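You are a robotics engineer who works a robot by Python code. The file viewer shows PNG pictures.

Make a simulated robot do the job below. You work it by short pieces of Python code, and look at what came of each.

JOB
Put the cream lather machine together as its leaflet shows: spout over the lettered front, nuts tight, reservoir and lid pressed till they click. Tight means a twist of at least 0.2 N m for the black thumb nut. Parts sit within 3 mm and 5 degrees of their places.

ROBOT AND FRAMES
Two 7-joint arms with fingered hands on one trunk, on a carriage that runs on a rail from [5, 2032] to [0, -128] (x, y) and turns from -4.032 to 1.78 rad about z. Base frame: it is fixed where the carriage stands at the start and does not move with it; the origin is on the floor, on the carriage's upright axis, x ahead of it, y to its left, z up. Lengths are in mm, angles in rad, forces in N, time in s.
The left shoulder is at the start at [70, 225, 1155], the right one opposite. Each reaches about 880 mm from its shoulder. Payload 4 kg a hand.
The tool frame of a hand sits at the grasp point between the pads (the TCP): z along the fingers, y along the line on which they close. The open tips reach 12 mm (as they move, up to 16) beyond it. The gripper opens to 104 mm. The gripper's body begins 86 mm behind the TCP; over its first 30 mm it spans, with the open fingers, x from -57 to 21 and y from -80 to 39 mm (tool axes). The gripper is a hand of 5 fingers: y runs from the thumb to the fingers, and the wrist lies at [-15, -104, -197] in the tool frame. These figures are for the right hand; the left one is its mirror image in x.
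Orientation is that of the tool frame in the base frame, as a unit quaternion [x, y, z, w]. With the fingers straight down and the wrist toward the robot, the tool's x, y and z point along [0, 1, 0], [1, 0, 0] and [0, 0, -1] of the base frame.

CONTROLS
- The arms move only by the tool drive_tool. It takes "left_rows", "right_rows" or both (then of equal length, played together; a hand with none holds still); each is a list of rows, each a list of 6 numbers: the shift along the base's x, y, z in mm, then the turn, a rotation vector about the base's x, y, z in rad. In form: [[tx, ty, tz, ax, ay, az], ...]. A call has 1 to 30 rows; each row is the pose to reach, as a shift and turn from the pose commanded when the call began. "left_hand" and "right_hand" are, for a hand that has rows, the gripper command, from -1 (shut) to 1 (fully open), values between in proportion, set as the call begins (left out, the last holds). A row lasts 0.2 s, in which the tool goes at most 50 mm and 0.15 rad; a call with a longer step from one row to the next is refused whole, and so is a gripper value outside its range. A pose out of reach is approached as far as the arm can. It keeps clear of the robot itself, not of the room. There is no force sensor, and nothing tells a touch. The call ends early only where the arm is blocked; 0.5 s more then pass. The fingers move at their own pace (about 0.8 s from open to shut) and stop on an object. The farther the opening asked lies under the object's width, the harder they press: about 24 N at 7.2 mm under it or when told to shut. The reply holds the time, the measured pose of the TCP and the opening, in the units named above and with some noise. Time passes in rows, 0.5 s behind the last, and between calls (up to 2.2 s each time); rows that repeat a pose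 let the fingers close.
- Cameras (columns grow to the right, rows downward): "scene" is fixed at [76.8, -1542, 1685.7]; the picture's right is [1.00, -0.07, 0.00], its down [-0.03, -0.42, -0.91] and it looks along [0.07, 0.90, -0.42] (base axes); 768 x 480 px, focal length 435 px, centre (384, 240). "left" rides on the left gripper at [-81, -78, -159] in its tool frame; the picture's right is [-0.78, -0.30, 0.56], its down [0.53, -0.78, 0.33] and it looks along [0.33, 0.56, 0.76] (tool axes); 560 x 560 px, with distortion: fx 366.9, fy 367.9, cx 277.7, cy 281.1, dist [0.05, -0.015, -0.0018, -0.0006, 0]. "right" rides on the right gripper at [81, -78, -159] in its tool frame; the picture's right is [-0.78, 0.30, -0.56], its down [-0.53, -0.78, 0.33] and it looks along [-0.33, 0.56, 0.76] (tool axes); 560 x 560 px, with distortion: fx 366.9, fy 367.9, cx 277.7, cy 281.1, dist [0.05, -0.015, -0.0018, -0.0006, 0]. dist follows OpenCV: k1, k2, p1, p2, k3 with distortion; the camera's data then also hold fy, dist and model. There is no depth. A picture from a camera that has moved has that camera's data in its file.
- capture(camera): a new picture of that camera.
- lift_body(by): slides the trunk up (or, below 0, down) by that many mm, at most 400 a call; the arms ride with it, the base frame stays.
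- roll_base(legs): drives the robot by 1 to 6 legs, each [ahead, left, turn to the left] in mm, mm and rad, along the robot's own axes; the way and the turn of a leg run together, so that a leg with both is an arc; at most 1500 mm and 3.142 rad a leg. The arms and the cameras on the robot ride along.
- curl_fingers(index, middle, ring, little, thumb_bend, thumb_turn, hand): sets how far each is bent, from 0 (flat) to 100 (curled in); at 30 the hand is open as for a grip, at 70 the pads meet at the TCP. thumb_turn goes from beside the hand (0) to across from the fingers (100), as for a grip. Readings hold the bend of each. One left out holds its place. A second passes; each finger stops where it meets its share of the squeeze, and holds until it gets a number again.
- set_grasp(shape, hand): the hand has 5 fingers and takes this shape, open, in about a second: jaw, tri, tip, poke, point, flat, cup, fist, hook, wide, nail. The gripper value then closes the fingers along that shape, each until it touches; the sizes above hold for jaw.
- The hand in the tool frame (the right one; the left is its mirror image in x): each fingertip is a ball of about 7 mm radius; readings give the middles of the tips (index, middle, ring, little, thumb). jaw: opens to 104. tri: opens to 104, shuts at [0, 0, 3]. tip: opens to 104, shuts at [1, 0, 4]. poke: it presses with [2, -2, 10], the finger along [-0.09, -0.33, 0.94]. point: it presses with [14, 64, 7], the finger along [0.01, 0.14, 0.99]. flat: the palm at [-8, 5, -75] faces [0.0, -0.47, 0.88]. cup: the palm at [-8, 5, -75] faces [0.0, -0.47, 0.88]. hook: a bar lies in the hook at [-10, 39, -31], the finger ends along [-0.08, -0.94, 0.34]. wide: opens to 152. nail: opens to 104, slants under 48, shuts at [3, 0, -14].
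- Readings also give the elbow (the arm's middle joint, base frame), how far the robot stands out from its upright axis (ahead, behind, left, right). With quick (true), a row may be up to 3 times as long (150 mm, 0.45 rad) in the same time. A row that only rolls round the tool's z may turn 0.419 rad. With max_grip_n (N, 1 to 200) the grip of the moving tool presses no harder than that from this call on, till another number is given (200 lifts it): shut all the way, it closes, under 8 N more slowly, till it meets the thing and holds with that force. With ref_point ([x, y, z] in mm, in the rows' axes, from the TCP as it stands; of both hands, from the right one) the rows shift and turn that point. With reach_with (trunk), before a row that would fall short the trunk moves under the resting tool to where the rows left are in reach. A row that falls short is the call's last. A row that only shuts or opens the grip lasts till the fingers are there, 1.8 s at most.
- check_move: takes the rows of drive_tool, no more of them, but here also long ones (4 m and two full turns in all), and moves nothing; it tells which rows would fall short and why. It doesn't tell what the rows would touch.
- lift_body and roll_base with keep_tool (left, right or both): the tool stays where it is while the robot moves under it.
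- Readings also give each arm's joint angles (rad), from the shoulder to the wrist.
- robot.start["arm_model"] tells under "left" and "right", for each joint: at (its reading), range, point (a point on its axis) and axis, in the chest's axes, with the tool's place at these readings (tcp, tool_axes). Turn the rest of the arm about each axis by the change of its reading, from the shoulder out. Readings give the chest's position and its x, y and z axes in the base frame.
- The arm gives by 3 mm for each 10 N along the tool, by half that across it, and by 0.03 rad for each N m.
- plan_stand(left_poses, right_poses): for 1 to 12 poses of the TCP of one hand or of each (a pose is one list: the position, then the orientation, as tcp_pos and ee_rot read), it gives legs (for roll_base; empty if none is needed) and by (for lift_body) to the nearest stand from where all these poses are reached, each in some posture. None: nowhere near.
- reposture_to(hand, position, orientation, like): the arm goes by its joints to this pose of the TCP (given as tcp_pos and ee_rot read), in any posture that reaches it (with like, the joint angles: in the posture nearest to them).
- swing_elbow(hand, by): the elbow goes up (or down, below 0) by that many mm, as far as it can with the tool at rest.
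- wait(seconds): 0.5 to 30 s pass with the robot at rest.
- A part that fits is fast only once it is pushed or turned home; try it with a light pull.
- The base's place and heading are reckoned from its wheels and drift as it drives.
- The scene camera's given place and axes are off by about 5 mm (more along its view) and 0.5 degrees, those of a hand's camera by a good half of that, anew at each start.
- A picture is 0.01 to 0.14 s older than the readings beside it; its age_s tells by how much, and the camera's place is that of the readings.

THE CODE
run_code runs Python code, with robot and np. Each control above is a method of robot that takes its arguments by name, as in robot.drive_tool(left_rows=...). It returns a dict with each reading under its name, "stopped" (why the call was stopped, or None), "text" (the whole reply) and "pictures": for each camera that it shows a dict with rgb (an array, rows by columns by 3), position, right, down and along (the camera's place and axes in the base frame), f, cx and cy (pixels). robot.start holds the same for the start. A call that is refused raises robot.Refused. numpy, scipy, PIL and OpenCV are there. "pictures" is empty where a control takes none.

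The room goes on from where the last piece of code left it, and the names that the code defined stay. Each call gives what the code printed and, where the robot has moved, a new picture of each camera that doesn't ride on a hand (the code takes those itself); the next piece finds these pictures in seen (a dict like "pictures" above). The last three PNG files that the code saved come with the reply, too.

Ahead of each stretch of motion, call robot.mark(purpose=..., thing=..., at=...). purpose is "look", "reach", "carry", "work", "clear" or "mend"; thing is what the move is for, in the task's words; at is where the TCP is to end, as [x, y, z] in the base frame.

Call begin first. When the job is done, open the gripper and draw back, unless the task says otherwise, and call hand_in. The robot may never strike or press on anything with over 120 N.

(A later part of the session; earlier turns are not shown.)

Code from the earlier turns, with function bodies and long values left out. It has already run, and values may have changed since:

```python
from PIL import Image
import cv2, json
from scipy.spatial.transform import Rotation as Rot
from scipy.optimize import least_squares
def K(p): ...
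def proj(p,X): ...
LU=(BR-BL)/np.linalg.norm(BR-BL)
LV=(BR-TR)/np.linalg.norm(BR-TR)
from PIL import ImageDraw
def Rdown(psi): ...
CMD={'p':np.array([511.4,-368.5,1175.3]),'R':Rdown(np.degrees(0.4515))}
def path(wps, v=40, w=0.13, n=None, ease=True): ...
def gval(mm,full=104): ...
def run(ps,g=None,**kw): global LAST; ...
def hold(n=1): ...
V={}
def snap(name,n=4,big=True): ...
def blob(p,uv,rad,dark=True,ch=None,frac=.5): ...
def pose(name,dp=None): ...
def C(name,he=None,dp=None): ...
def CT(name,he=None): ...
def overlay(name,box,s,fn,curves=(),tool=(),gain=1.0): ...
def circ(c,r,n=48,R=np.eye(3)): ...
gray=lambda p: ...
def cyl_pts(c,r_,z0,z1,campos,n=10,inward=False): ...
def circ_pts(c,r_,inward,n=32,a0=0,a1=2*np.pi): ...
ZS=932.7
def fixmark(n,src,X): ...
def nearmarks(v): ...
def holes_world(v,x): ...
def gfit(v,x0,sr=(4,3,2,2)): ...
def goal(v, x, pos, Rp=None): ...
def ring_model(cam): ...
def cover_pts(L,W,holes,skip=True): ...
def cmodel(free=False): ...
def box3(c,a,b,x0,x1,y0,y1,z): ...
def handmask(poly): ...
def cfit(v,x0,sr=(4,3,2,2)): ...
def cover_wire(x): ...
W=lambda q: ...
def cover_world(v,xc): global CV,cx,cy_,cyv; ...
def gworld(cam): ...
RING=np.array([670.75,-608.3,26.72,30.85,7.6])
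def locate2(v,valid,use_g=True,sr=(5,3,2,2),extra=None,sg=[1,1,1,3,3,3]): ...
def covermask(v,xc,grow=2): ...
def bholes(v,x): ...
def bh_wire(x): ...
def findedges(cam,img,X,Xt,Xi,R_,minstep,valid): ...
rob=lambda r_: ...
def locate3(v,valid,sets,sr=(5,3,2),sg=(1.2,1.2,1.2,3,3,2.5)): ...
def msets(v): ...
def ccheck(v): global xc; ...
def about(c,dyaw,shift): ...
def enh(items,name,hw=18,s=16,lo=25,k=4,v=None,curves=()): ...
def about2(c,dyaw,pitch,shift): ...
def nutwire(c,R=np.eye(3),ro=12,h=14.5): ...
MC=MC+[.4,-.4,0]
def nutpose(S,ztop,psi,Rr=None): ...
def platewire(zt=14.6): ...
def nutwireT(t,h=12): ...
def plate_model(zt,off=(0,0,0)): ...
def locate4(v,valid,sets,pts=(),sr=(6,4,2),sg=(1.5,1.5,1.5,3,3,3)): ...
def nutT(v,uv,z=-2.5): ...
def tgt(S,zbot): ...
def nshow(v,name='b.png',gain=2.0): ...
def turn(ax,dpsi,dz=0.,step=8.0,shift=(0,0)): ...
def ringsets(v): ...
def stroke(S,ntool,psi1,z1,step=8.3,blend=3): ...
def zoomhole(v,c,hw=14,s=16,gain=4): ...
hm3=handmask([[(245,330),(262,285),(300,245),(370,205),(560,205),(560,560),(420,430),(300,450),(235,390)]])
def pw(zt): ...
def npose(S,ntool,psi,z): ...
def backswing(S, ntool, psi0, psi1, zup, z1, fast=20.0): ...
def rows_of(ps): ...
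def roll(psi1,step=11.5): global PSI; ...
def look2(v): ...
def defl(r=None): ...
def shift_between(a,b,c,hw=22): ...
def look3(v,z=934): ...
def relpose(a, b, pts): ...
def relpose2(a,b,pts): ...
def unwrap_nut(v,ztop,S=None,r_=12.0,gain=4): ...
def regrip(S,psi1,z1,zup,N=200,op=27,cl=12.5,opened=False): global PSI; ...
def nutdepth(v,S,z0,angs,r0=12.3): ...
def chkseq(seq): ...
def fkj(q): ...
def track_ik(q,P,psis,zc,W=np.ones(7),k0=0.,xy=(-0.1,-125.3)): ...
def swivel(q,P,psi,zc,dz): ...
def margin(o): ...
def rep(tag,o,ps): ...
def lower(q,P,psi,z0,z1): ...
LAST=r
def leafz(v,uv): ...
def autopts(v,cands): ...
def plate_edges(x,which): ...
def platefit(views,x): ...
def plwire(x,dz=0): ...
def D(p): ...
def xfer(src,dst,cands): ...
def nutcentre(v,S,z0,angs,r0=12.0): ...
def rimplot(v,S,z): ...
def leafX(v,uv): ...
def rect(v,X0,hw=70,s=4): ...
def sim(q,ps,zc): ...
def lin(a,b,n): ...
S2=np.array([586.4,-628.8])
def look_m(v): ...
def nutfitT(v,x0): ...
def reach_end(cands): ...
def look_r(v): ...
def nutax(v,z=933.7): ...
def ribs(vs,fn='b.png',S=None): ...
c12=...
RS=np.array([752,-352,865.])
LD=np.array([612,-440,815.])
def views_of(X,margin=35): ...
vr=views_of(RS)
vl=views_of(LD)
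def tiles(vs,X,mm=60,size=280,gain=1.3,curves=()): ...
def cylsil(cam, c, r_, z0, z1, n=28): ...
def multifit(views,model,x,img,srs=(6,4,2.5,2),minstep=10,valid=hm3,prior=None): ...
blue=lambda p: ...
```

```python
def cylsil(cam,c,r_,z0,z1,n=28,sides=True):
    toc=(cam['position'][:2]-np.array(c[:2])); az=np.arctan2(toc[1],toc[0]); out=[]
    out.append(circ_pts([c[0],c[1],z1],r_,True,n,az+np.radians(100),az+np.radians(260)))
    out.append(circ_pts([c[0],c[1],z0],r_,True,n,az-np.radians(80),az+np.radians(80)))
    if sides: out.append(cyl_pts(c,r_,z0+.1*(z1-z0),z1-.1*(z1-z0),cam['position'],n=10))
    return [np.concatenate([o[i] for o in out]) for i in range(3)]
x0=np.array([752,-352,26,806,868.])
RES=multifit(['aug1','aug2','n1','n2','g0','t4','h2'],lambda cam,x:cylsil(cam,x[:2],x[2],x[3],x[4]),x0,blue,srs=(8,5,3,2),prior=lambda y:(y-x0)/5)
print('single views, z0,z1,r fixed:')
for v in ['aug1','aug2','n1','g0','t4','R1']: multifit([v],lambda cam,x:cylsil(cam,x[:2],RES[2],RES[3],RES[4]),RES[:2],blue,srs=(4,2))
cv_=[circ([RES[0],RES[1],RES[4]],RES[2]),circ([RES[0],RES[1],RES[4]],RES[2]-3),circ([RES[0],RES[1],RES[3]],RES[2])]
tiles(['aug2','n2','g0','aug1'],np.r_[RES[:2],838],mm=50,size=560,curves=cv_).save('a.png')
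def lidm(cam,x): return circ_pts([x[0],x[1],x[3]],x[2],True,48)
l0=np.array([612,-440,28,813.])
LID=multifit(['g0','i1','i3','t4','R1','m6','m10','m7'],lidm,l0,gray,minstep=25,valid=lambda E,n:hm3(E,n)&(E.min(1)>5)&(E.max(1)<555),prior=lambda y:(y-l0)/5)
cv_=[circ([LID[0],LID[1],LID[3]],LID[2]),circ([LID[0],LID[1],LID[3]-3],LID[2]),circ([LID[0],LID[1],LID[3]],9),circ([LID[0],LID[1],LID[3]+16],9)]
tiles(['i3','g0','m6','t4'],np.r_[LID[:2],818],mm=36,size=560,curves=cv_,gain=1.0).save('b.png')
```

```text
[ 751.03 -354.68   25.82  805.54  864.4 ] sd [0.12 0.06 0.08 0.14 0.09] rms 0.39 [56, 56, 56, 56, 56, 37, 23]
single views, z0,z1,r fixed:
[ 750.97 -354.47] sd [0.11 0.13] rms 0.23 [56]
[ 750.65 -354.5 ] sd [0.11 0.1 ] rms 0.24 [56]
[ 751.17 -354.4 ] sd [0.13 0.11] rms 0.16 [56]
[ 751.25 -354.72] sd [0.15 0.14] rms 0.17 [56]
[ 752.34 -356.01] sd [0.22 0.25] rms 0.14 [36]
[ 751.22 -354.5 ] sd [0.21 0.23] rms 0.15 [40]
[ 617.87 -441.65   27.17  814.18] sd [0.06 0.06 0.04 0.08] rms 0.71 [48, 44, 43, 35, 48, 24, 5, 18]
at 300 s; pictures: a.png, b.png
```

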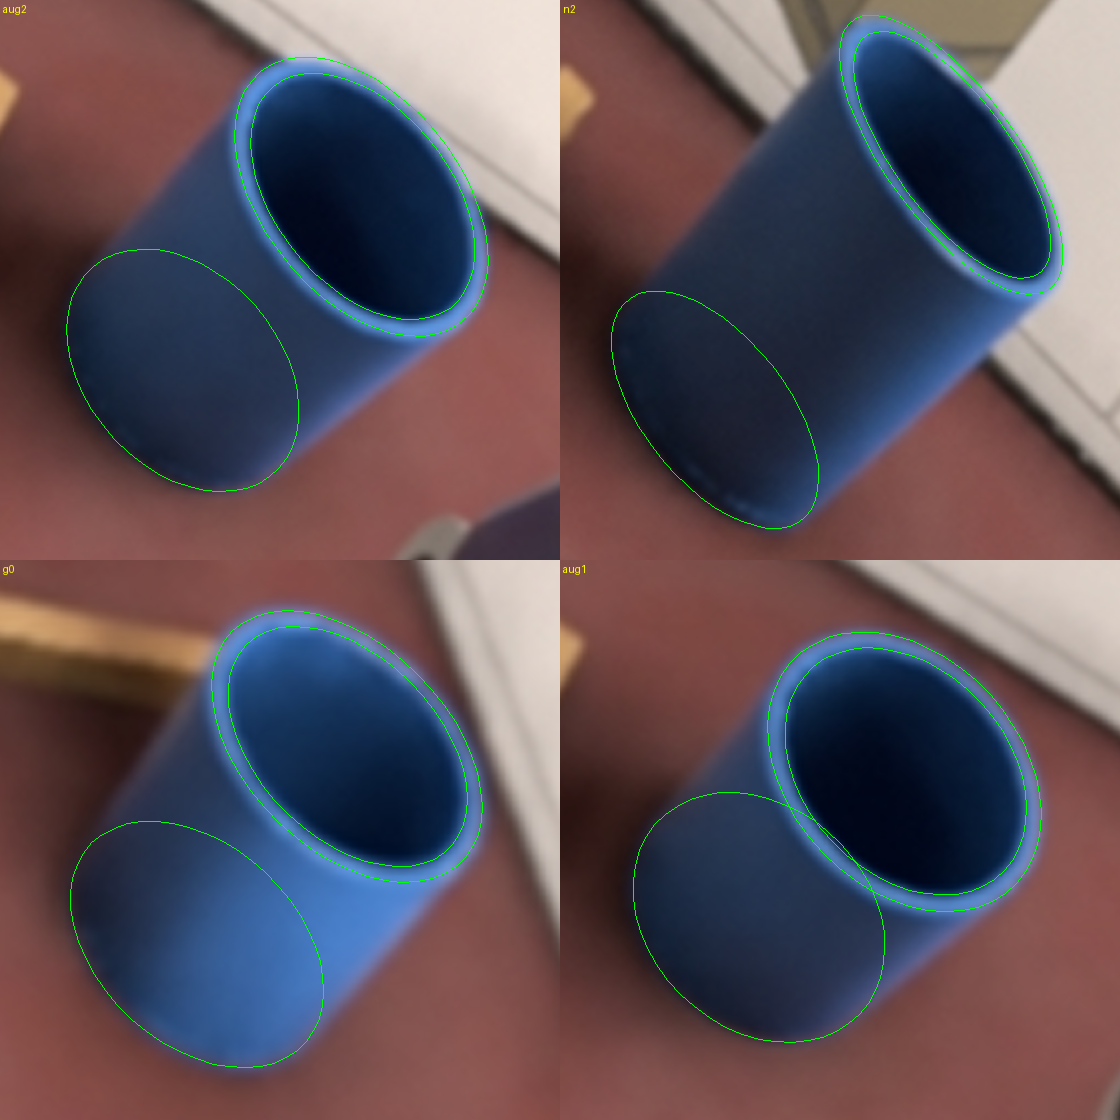

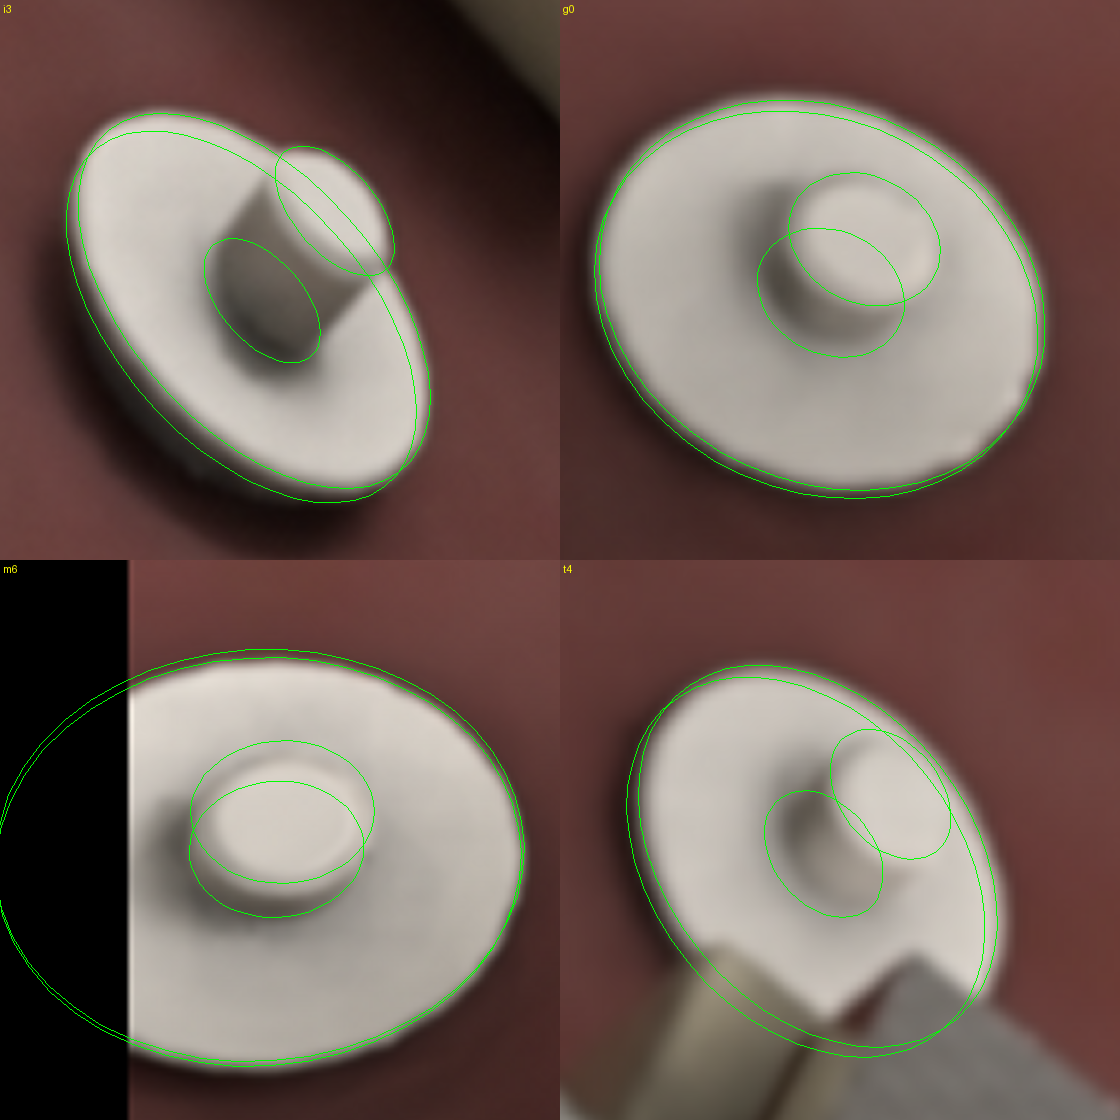

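```python
q0=np.array(LAST['right_joint angles']); zc=1238
for pp in (-40,-20,0,20):
    w=[([600,-558,932],-130),([604,-550,975],-122),([730,-385,960],pp-10),([751,-354.6,854],pp),([745,-375,960],pp),([671,-608,985],pp-10),([671,-608,951],pp-10)]
    ps=sum([lin(a,b,10) for a,b in zip(w[:-1],w[1:])],[]); o=sim(q0,ps,zc); print('pick',pp,o[29].round(2)); rep('  trip',o,np.arange(len(o))+0.)
print(leafX('m6',(100,62)),leafX('m6',(312,204)), leafX('m6',(10,20)))
```

```text
pick -40 [   0.92    1.07   -1.18    1.38    0.64   -1.29    1.62 1134.07]
  trip end [   0.87    1.69   -1.23    1.54    0.97   -1.06    1.48 1256.44] min|q6| 1.06 limit at (3, 6) elbow z 1134.0 1263.0 max dq/dpsi 6.2
pick -20 [   0.86    1.16   -1.16    1.44    0.68   -1.04    1.33 1144.56]
  trip end [   0.84    1.76   -1.27    1.54    1.09   -0.76    1.12 1272.86] min|q6| 0.76 limit at (3, 6) elbow z 1145.0 1281.0 max dq/dpsi 8.8
pick 0 [   0.83    1.22   -1.16    1.43    0.84   -0.78    0.93 1154.2 ]
  trip end [   0.83    1.79   -1.3     1.47    1.45   -0.53    0.52 1279.75] min|q6| 0.53 limit at (3, 6) elbow z 1154.0 1288.0 max dq/dpsi 13.3
pick 20 [   0.82    1.24   -1.14    1.34    1.23   -0.61    0.3  1157.99]
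  trip end [   0.88    1.77   -1.36    1.34    2.05   -0.53   -0.36 1272.39] min|q6| 0.53 limit at (3, 6) elbow z 1158.0 1282.0 max dq/dpsi 21.3
[ 843.25 -401.89  815.16] [ 842.64 -651.63  805.84] [ 837.31 -335.54  806.54]
at 300 s; pictures: none, as the robot has not moved
```

```python
p0=CMD['p'].copy()
ps=[(p0+[0,0,5],Rdown(-128)),(p0+[0,0,16],Rdown(-122)),(p0+[2,3,28],Rdown(-115))]
t=robot.check_move(right_rows=rows_of(ps))['text']; assert 'every row' in t,t
robot.mark(purpose="clear",thing="second black thumb nut",at=[float(x) for x in ps[-1][0]])
r=run(ps)
RP=Rdown(-10); RC0=np.array([751.1,-354.6,864.4])
tp=RC0-RP@np.array([0,0.3,-11.5]); print(tp)
ps=path([([660,-480,975],Rdown(-72)),([735,-378,945],Rdown(-22)),(tp+[0,0,58],Rdown(-11)),(tp+[0,0,32],RP)],v=32,w=.135)
t=robot.check_move(right_rows=rows_of(ps))['text']; assert 'every row' in t,t
robot.mark(purpose="reach",thing="blue reservoir",at=[float(x) for x in tp])
r=run(ps,g=gval(72)); PSI=-10.
snap('r0',10,True)
cv_=[circ(RC0,26),circ(RC0,23),circ(RC0-[0,0,59.5],26)]
overlay('r0',(150,260,370,480),5,'b.png',cv_,[],gain=1.3)
```

```text
t 301.4 stop None tcp [ 602.4 -555.5  961.3] err [ 0.3 -0.2  1.3] rot err mrad [-3.91  0.87  0.73] yaw -115.0 open 32.1
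  tips [[8.1, 21.9, 3.7], [-8.3, 21.9, 4.1], [-25.1, -6.5, -55.2], [-37.1, -8.2, -61.9], [0.5, -22.7, 2.8]] q [0.859, 1.487, -1.038, 1.532, 1.126, -1.908, 2.459] elbow [346.5, -582.2, 1215.0] chest z 1238.3
[ 750.8  -354.55  852.9 ]
t 305.1 stop None tcp [ 749.9 -354.2  885.2] err [-0.9   0.35  0.3 ] rot err mrad [-5.88 -2.32 -2.43] yaw -10.1 open 69.3
  tips [[8.5, 43.4, 4.0], [-7.4, 43.1, 3.0], [-25.1, -6.5, -55.2], [-37.1, -8.2, -61.9], [-0.5, -44.2, 2.5]] q [0.902, 1.232, -1.157, 1.504, 0.775, -0.977, 1.127] elbow [394.4, -535.7, 1157.3] chest z 1235.2
at 305 s; pictures: scene, a.png, b.png
```

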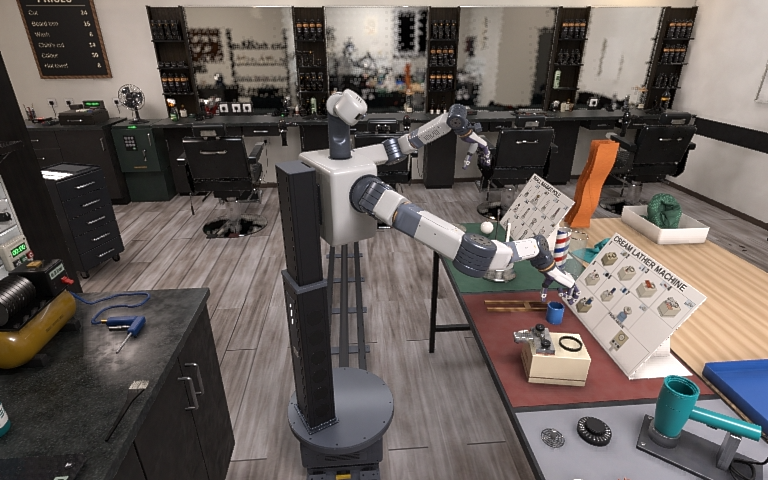

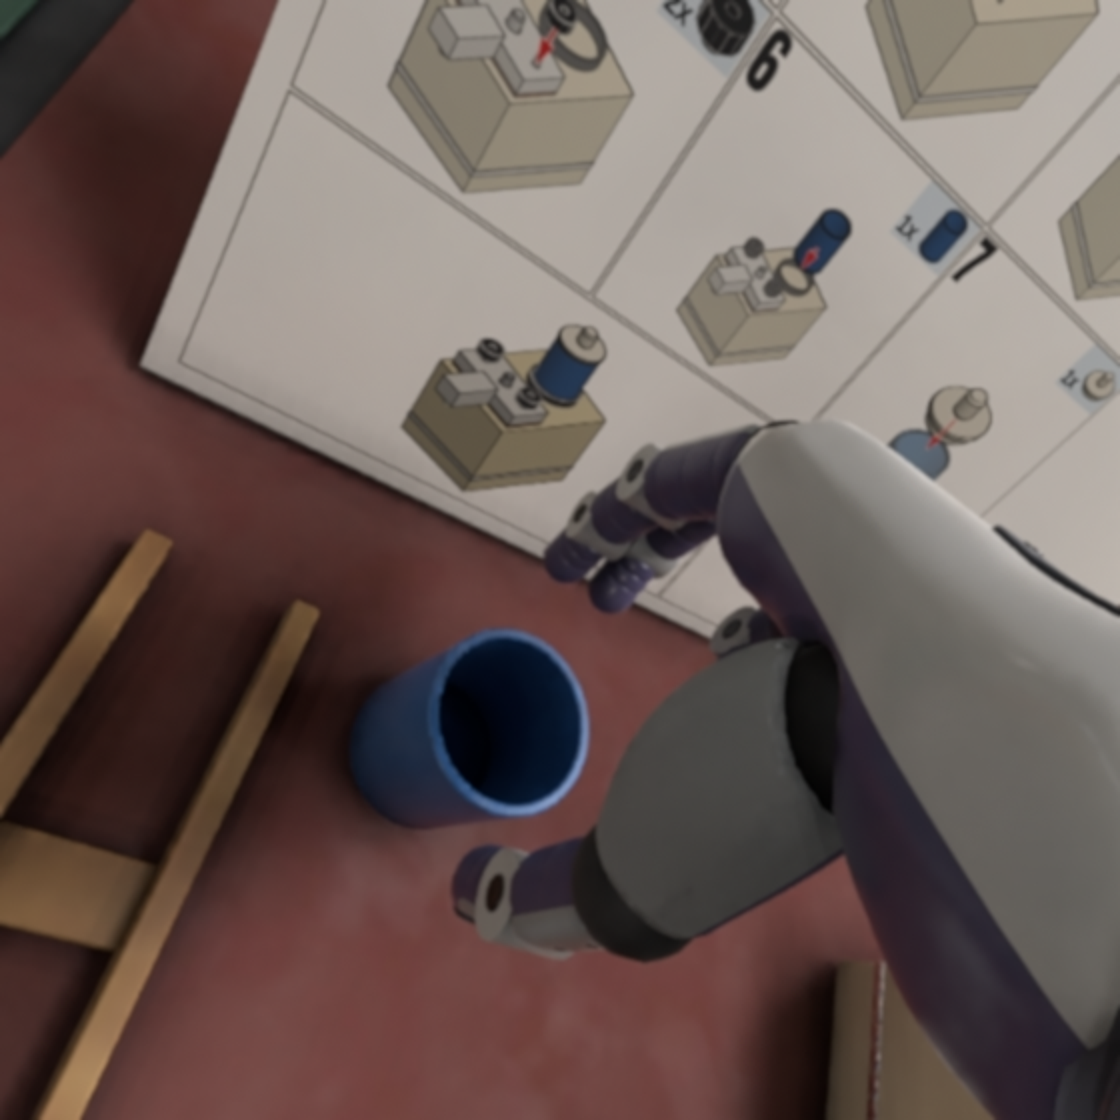

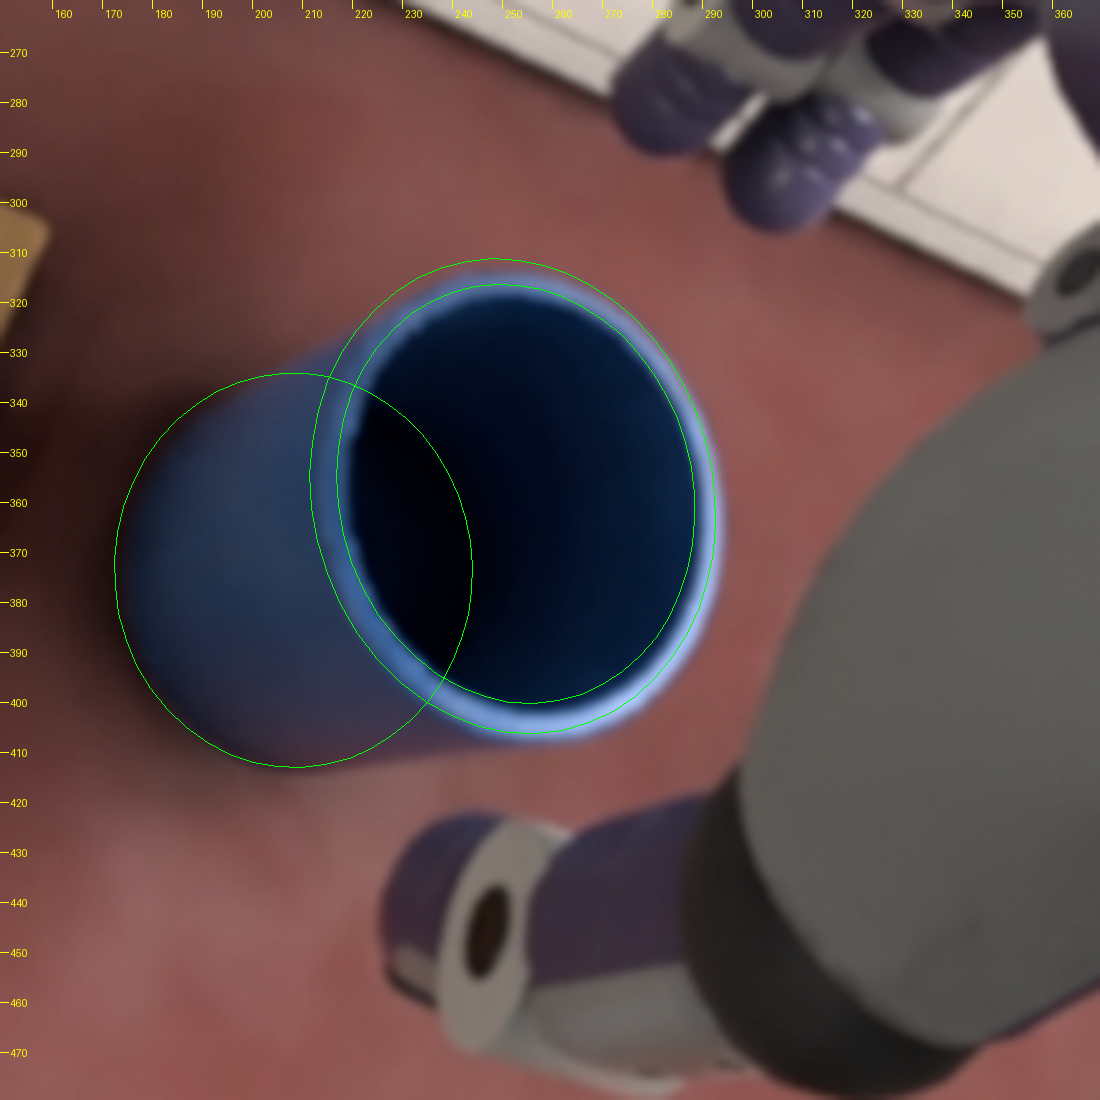

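```python
X6=leafX('r0',(400,150)); Xf=leafX('r0',(262,200)); X7=leafX('r0',(490,215))
def rect2(v,X0,hw=60,s=4.6,g=1.35):
    t=np.arange(-hw,hw,1/s); A,B=np.meshgrid(t,t); X=X0+A.ravel()[:,None]*LU+B.ravel()[:,None]*LV
    uv=proj(C(v),X).reshape(*A.shape,2).astype(np.float32); return np.clip(cv2.remap(V[v]['rgb'].astype(np.float32),uv[...,0],uv[...,1],cv2.INTER_CUBIC)*g,0,255).astype(np.uint8)
Image.fromarray(np.vstack([np.hstack([rect2('r0',X6),rect2('r0',Xf)]),np.hstack([rect2('r0',X7),rect2('i0',X6)])])).save('a.png')
x0=np.array([751,-354.6,26,805,864.4])
RES1=multifit(['r0'],lambda cam,x:cylsil(cam,x[:2],x[2],x[3],x[4]),x0,blue,srs=(5,3,2),prior=lambda y:(y-x0)/np.array([3,3,.1,.7,.7]),valid=None)
```

```text
[ 750.53 -356.22   25.97  805.17  863.9 ] sd [0.16 0.23 0.09 0.65 0.42] rms 0.22 [54]
at 305 s; pictures: a.png
```

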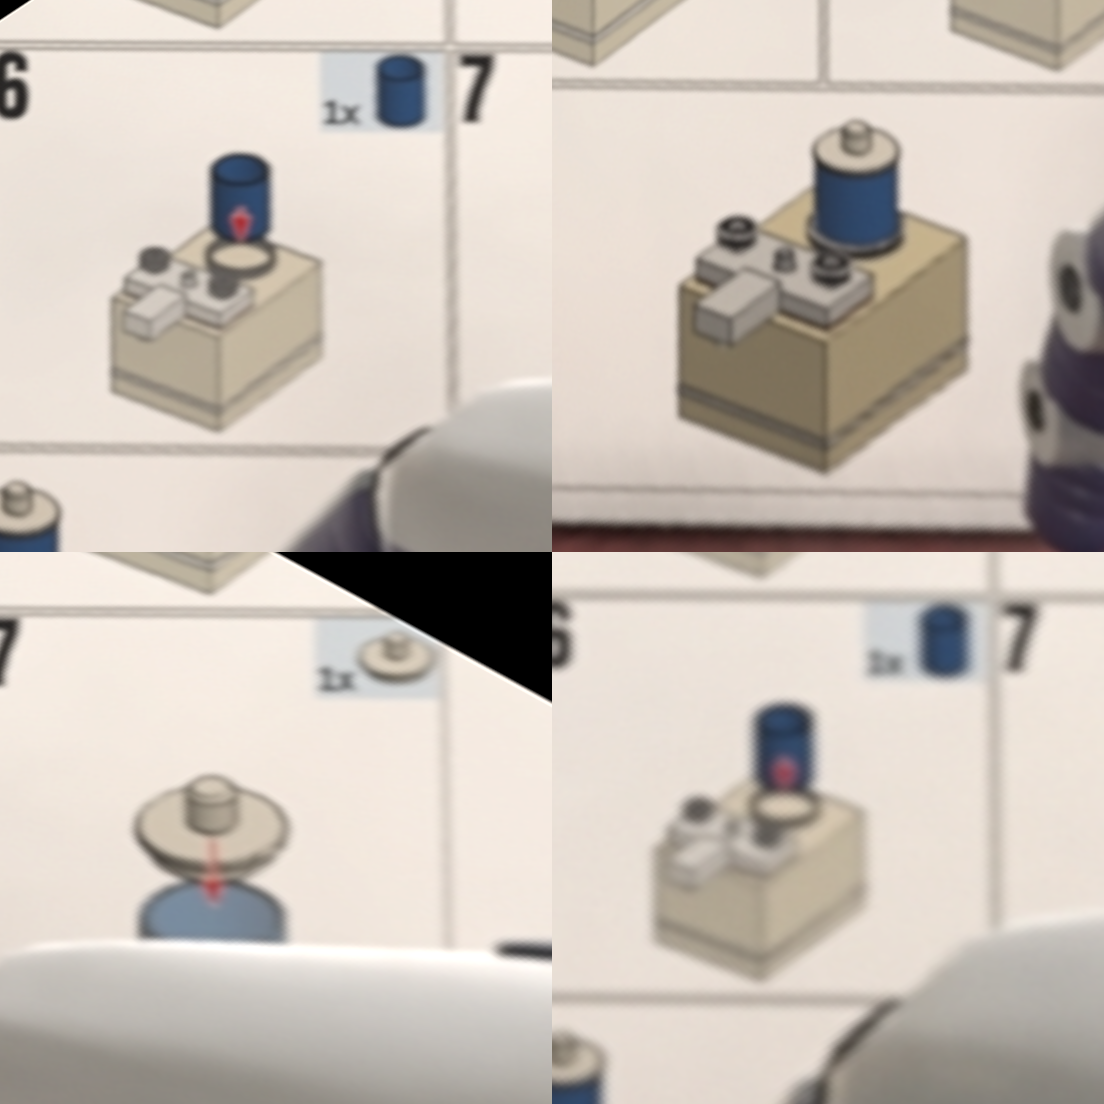

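```python
tp=np.array([750.5,-356.2,852.0])
r=run([(tp+[0,0,dz],RP) for dz in (24,11,3,0)],g=gval(66))
r=run(hold(3),g=gval(43),max_grip_n=200)
snap('r1',8,False)
def res_model(cam,x):
    # reservoir in the tool frame: rim centre x[:3], tilt x[3:5] (rad)
    R=Rot.from_rotvec([x[3],x[4],0]).as_matrix(); c=np.array(x[:3]); cp=R.T@(cam['position']-c); az=np.arctan2(cp[1],cp[0]); out=[]
    out.append(circ_pts([0,0,0],26,True,30,az+np.radians(100),az+np.radians(260)))
    out.append(circ_pts([0,0,59],26,True,30,az-np.radians(75),az+np.radians(75)))
    out.append(cyl_pts([0,0],26,22,54,cp,n=12))
    return [np.concatenate([o[i] for o in out])@R.T+c for i in range(3)]
def res_inner(cam,x):
    R=Rot.from_rotvec([x[3],x[4],0]).as_matrix(); c=np.array(x[:3])
    return [a@R.T+c for a in circ_pts([0,0,0],23,False,48)]
def resfit(v,x0,pr=(3,3,1.,.03,.03),srs=(5,3,2),valid=None):
    cam=CT(v); x=np.array(x0,float); x0=x.copy()
    for R_ in srs:
        DD=[]
        for m,img,ms in((res_model,blue(V[v]),12),(res_inner,gray(V[v]),20)):
            X,Xt,Xi=m(cam,x); ok,E,n=findedges(cam,img,X,Xt,Xi,R_,ms,valid); DD.append((m,ok,E,n))
        f=lambda y:np.concatenate([((proj(cam,m(cam,y)[0])-E)*n).sum(1)[ok]/.4 for m,ok,E,n in DD]+[(y-x0)/np.array(pr)])
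        S=least_squares(f,x,loss='soft_l1'); x=S.x
    R=Rot.from_rotvec([x[3],x[4],0]).as_matrix()
    print(v,'rim',x[:3].round(2),'tilt deg',np.degrees(x[3:]).round(2),'bottom',(x[:3]+R[:,2]*59.5).round(2),'sd',np.sqrt(np.diag(np.linalg.pinv(S.jac.T@S.jac))).round(3),'rms',round(.4*np.sqrt(np.mean(S.fun**2)),2),[int(d[1].sum()) for d in DD]); return x
def reswire(x):
    R=Rot.from_rotvec([x[3],x[4],0]).as_matrix(); return [c@R.T+x[:3] for c in(circ([0,0,0],26),circ([0,0,0],23),circ([0,0,59],26))]
hmr=handmask([[(296,420),(305,370),(340,330),(380,310),(560,310),(560,560),(300,480),(228,445),(232,405),(262,398)],[(262,285),(300,245),(370,205),(560,205),(560,320),(330,320),(300,322),(268,310)]])
x1=resfit('r1',[0,0.3,-12,0,0],valid=hmr)
robot.mark(purpose="carry",thing="blue reservoir into the black ring",at=[670.8,-608.3,950.0])
r=run([(tp+[0,0,dz],RP) for dz in (5,16,32)])
snap('r2',8,False); x2=resfit('r2',x1,valid=hmr)
overlay('r1',(170,260,390,480),5,'a.png',[],reswire(x1),gain=1.5)
overlay('r2',(170,260,390,480),5,'b.png',[],reswire(x2),gain=1.5)
```

```text
t 306.3 stop None tcp [ 751.9 -355.2  852.3] err [1.4 1.  0.3] rot err mrad [-5.88 -2.33 -3.97] yaw -10.2 open 65.1
  tips [[8.7, 39.6, 3.6], [-8.0, 41.7, 4.8], [-25.1, -6.5, -55.2], [-36.2, -8.2, -62.3], [-0.3, -40.7, 2.5]] q [0.853, 1.197, -1.169, 1.449, 0.735, -0.915, 1.157] elbow [396.5, -530.0, 1146.6] chest z 1235.2
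t 307.8 stop None tcp [ 751.8 -355.2  852.4] err [1.3 1.  0.4] rot err mrad [-5.88 -2.33 -3.97] yaw -10.2 open 43.5
  tips [[9.0, 31.0, 4.4], [-9.0, 30.1, 3.5], [-25.0, -7.5, -62.0], [-35.8, -7.5, -67.1], [0.1, -29.0, 2.6]] q [0.853, 1.199, -1.169, 1.45, 0.733, -0.915, 1.157] elbow [394.3, -526.9, 1144.9] chest z 1235.2
r1 rim [  0.2    1.86 -10.46] tilt deg [0.15 0.45] bottom [ 0.67  1.7  49.03] sd [0.13 0.12 0.27 0.   0.  ] rms 0.19 [32, 24]
t 309.0 stop None tcp [ 750.5 -356.   884.9] err [0.  0.2 0.9] rot err mrad [-4.6  -3.86 -2.43] yaw -10.1 open 45.0
  tips [[7.8, 30.6, 4.0], [-9.0, 30.1, 3.5], [-24.7, -4.7, -65.0], [-36.2, -6.2, -69.4], [0.3, -29.8, 3.1]] q [0.888, 1.234, -1.141, 1.503, 0.773, -0.976, 1.122] elbow [393.0, -533.9, 1158.4] chest z 1235.2
r2 rim [ -0.07   1.26 -10.15] tilt deg [-0.08  1.02] bottom [ 0.99  1.34 49.34] sd [0.12 0.12 0.26 0.   0.  ] rms 0.24 [35, 27]
at 309 s; pictures: scene, a.png, b.png
```

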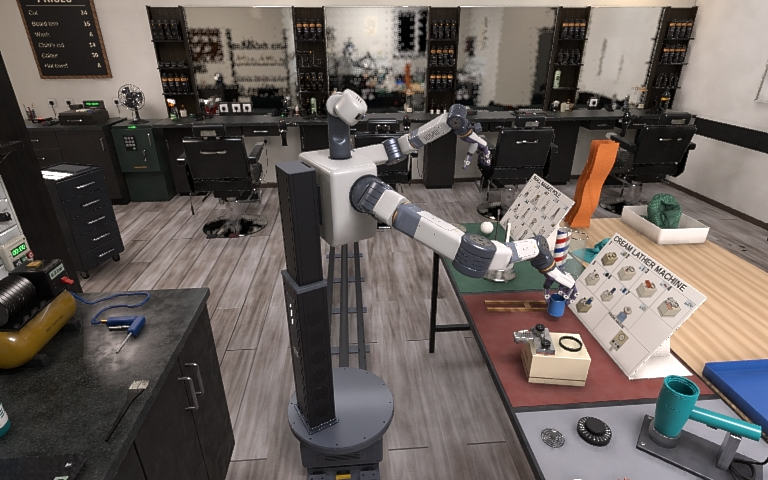

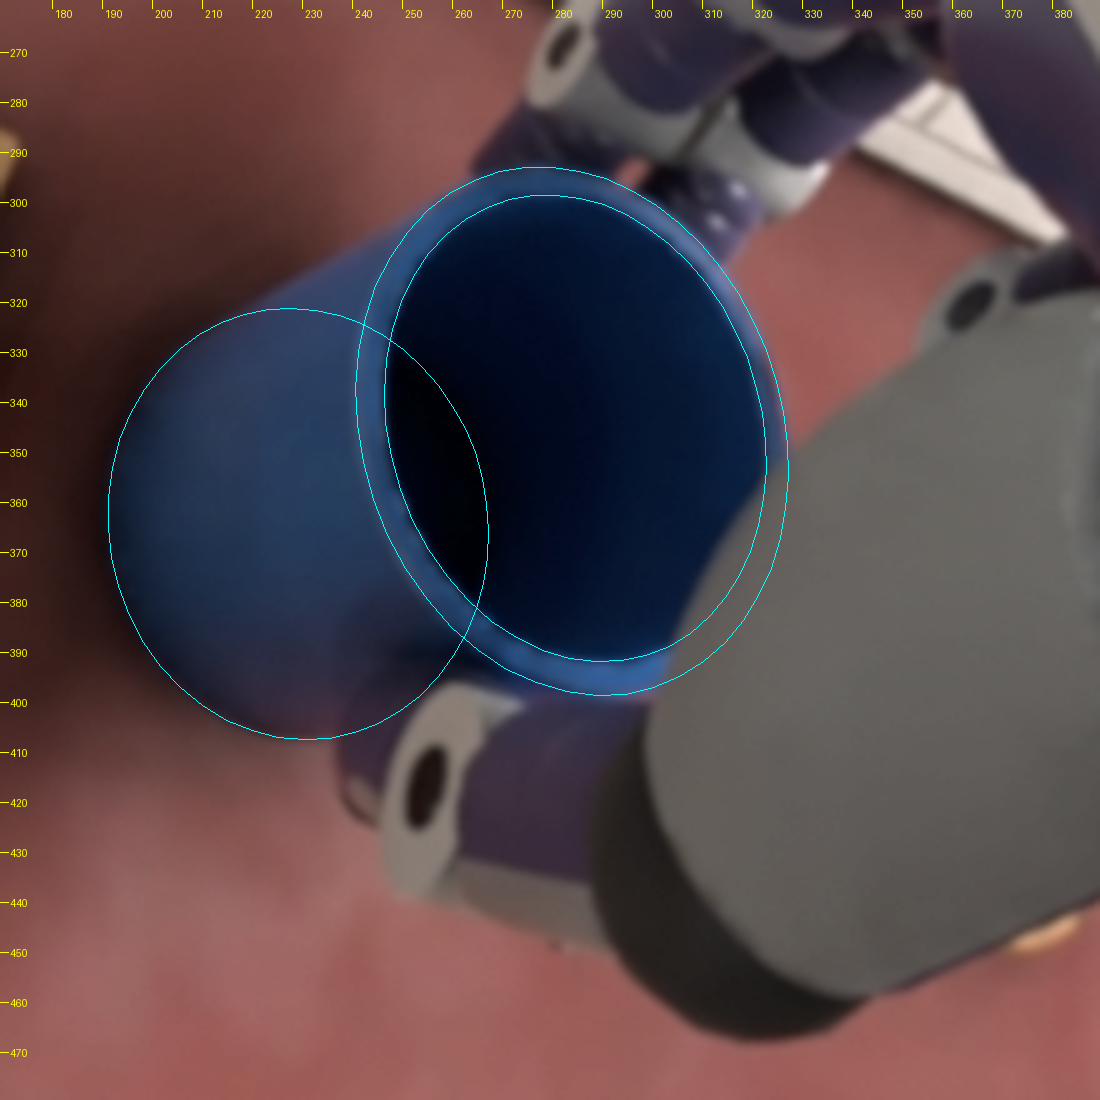

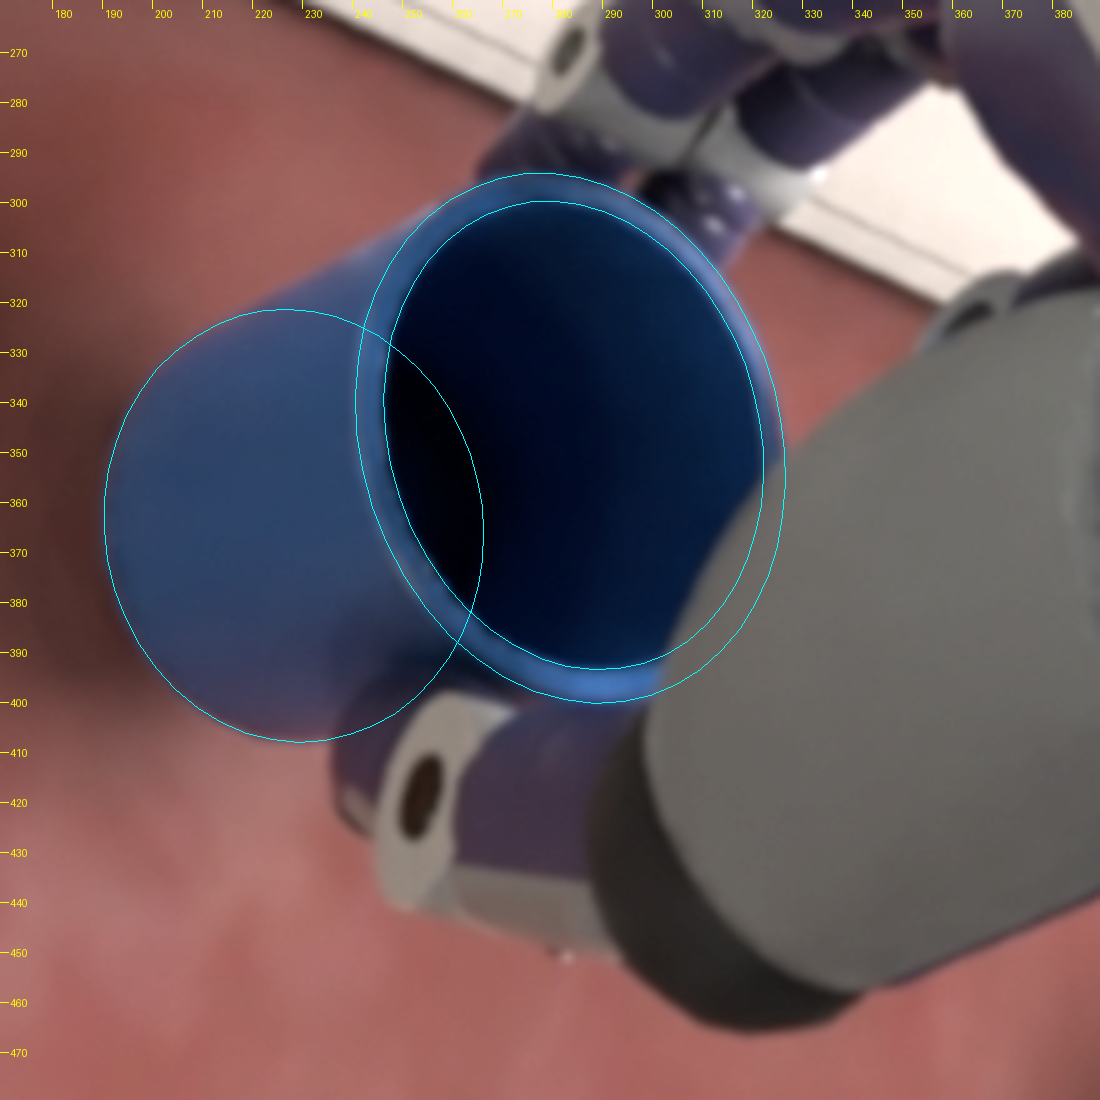

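```python
RGC=np.array([RING[0],RING[1]]); ZR=MC[2]+RING[4]
bot=np.array([0.9,1.3,48.3])
def respose(S,zb,R=RP,b=None): return np.r_[S,zb]-R@(bot if b is None else b),R
pf,_=respose(RGC,ZR+12); print(pf)
ps=path([([742,-385,965],RP),([700,-520,1005],RP),(pf+[1,4,18],RP),(pf,RP)],v=30,w=.12)
t=robot.check_move(right_rows=rows_of(ps))['text']; assert 'every row' in t,t
print(np.array([p for p,_ in ps]).round())
r=run(ps,g=gval(37))
snap('r3',12,True); x3=resfit('r3',x2,valid=hmr)
rw=[circ(np.r_[RGC,ZR],RING[2]),circ(np.r_[RGC,ZR],RING[3]),circ(np.r_[RGC,MC[2]],RING[3])]
overlay('r3',(140,260,360,480),5,'b.png',rw,reswire(x3),gain=1.2)
```

```text
[ 669.31 -608.96  970.2 ]
[[ 750. -358.  899.]
 [ 748. -365.  926.]
 [ 745. -375.  951.]
 [ 740. -393.  971.]
 [ 733. -416.  983.]
 [ 725. -441.  992.]
 [ 717. -467.  999.]
 [ 709. -492. 1003.]
 [ 700. -519. 1005.]
 [ 692. -545. 1004.]
 [ 682. -570. 1001.]
 [ 673. -595.  994.]
 [ 670. -608.  980.]
 [ 669. -609.  970.]]
t 312.2 stop None tcp [ 669.  -609.   970.8] err [-0.31 -0.04  0.6 ] rot err mrad [-5.88 -2.32 -2.43] yaw -10.1 open 42.1
  tips [[9.0, 29.6, 4.0], [-9.0, 30.1, 3.5], [-25.7, -4.2, -65.3], [-36.2, -6.2, -69.4], [0.3, -28.3, 2.7]] q [0.84, 1.827, -1.262, 1.503, 1.457, -0.579, 0.506] elbow [262.7, -614.9, 1280.6] chest z 1235.2
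r3 rim [  0.41   1.27 -10.09] tilt deg [-0.11 -0.18] bottom [ 0.22  1.39 49.41] sd [0.16 0.17 0.32 0.   0.  ] rms 0.32 [26, 17]
at 312 s; pictures: scene, a.png, b.png
```

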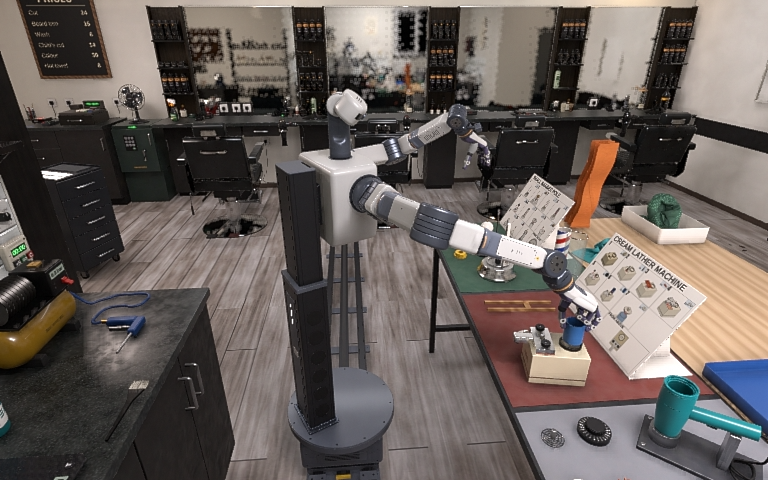

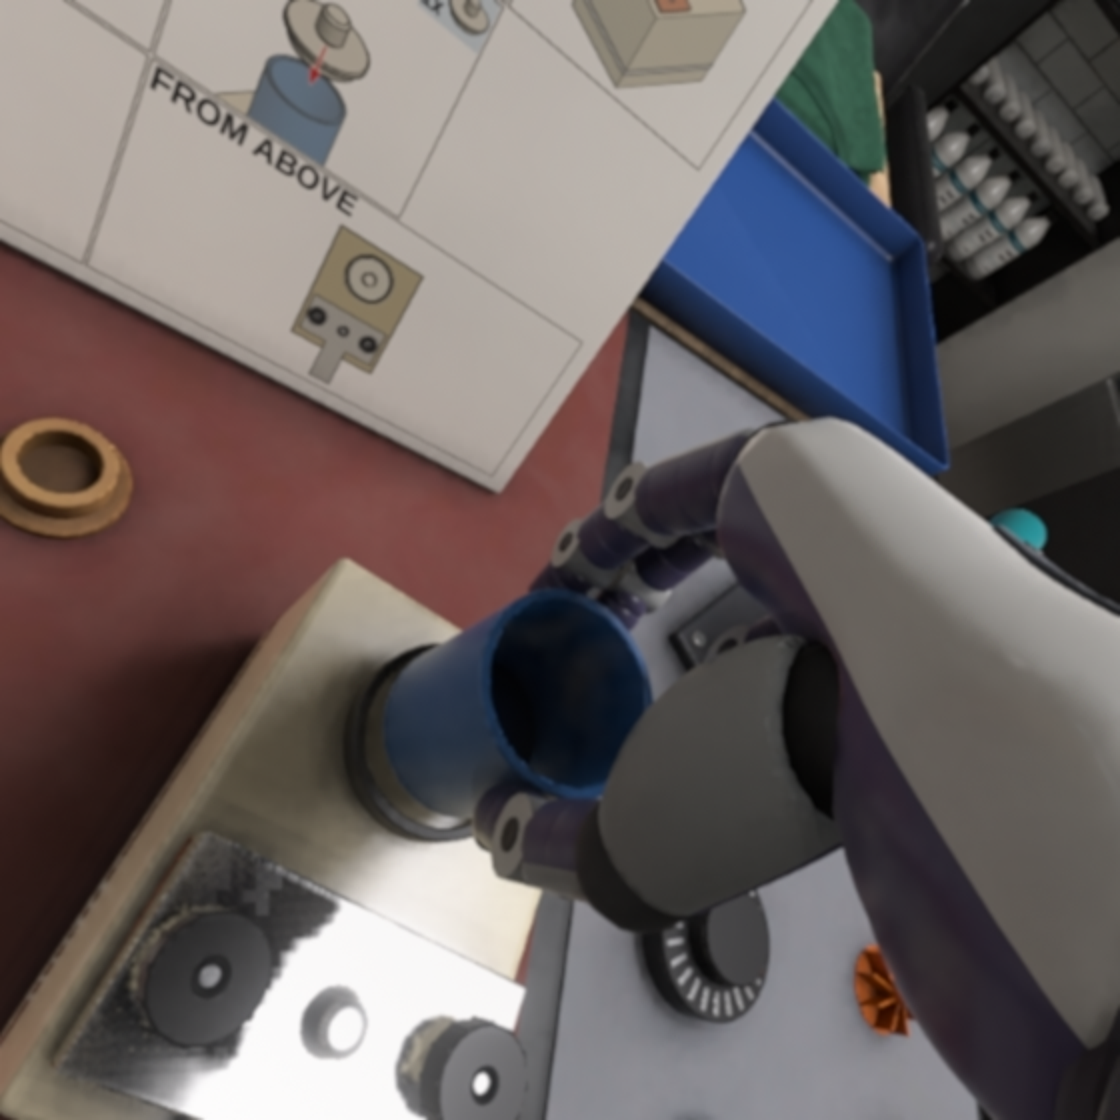

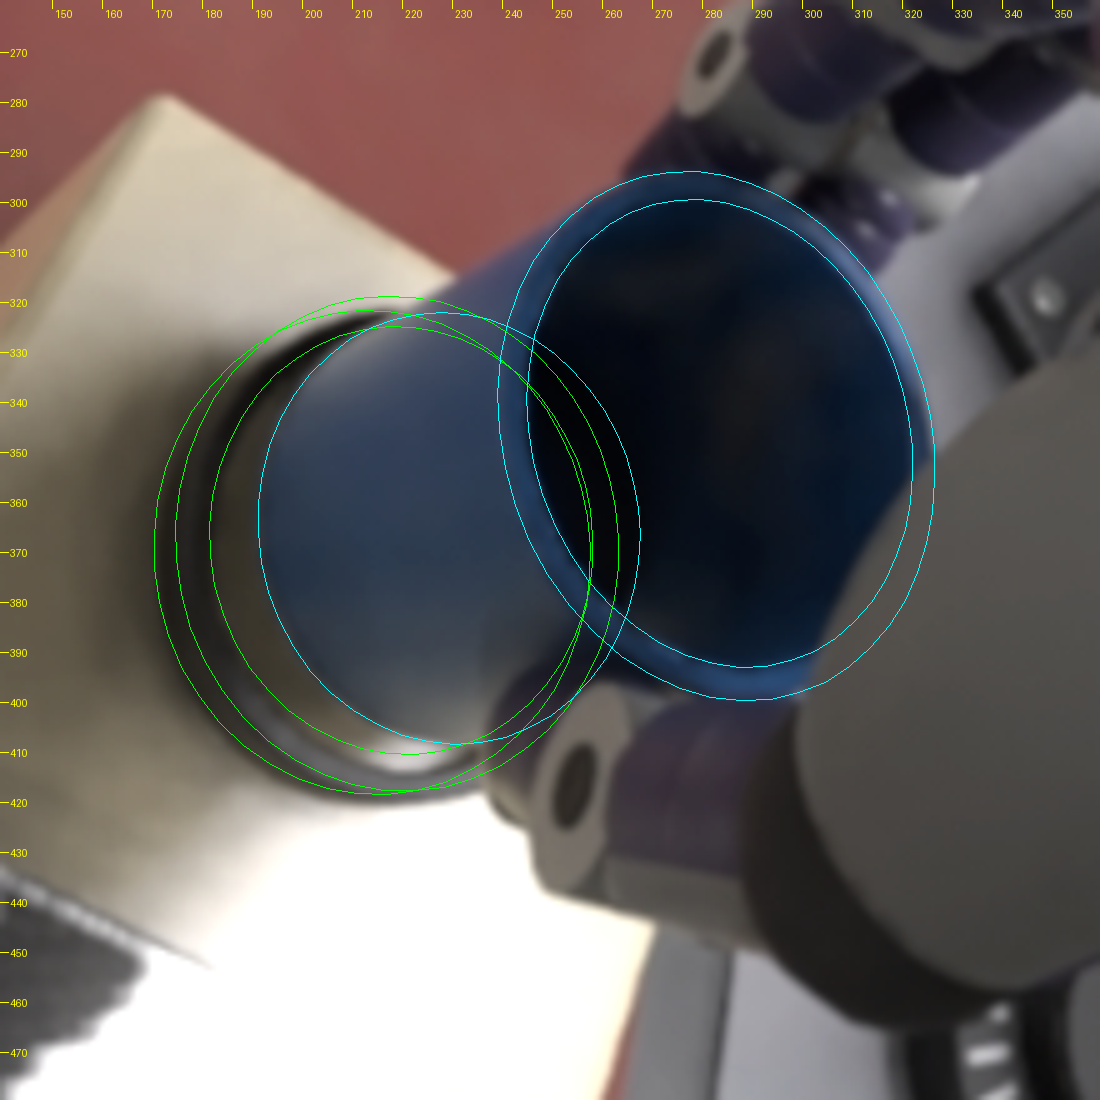

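```python
S1=np.array([600.7,-557.7])
def resmask(v,x,grow=2.5):
    cam=CT(v); hm=np.zeros((560,560),np.uint8); R=Rot.from_rotvec([x[3],x[4],0]).as_matrix()
    pts=np.vstack([proj(cam,c@R.T+x[:3]) for c in(circ([0,0,0],26+grow*.6),circ([0,0,59.5],26+grow*.6))]); cv2.fillConvexPoly(hm,cv2.convexHull(pts.round().astype(np.int32)),1)
    return lambda E,n: hmr(E,n)&(hm[np.clip(E[:,1].round().astype(int),0,559),np.clip(E[:,0].round().astype(int),0,559)]==0)
def look_res(v,x,sr=(5,3,2)):
    pts=[]
    for S_ in (S1,S2):
        u0=proj(C(v),np.r_[S_,ZS][None])[0]
        if u0[1]<550: pts.append((np.r_[S_,ZS][None],blob(V[v],u0+[0,1.5],9.5,dark=False),.35))
    E=locate4(v,resmask(v,x),lambda cam:[(ring_model(cam)(RING),V[v]['rgb'].astype(float),12)],pts=pts,sr=sr)
    Pp,Rp=pose(v); R=Rot.from_rotvec([x[3],x[4],0]).as_matrix(); b=Pp+Rp@(x[:3]+R[:,2]*59.5)
    print('bottom centre',b.round(2),'minus ring',(b[:2]-RGC).round(2),'axis',(Rp@R[:,2]).round(3)); return b
b=look_res('r3',x3)
overlay('r3',(140,260,360,480),5,'b.png',rw,reswire(x3),gain=1.5)
```

```text
r3 dp [ 1.69  0.66 -0.15  1.1   0.26 -3.23] pose-cmd [1.56 0.64 0.09] [-1.84 -0.9  -4.44] n [42] rms 0.5 [[0.2, -0.3], [-0.1, 0.2]]
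bottom centre [ 672.33 -608.43  920.88] minus ring [ 1.58 -0.13] axis [ 0.   -0.01 -1.  ]
at 312 s; pictures: b.png
```

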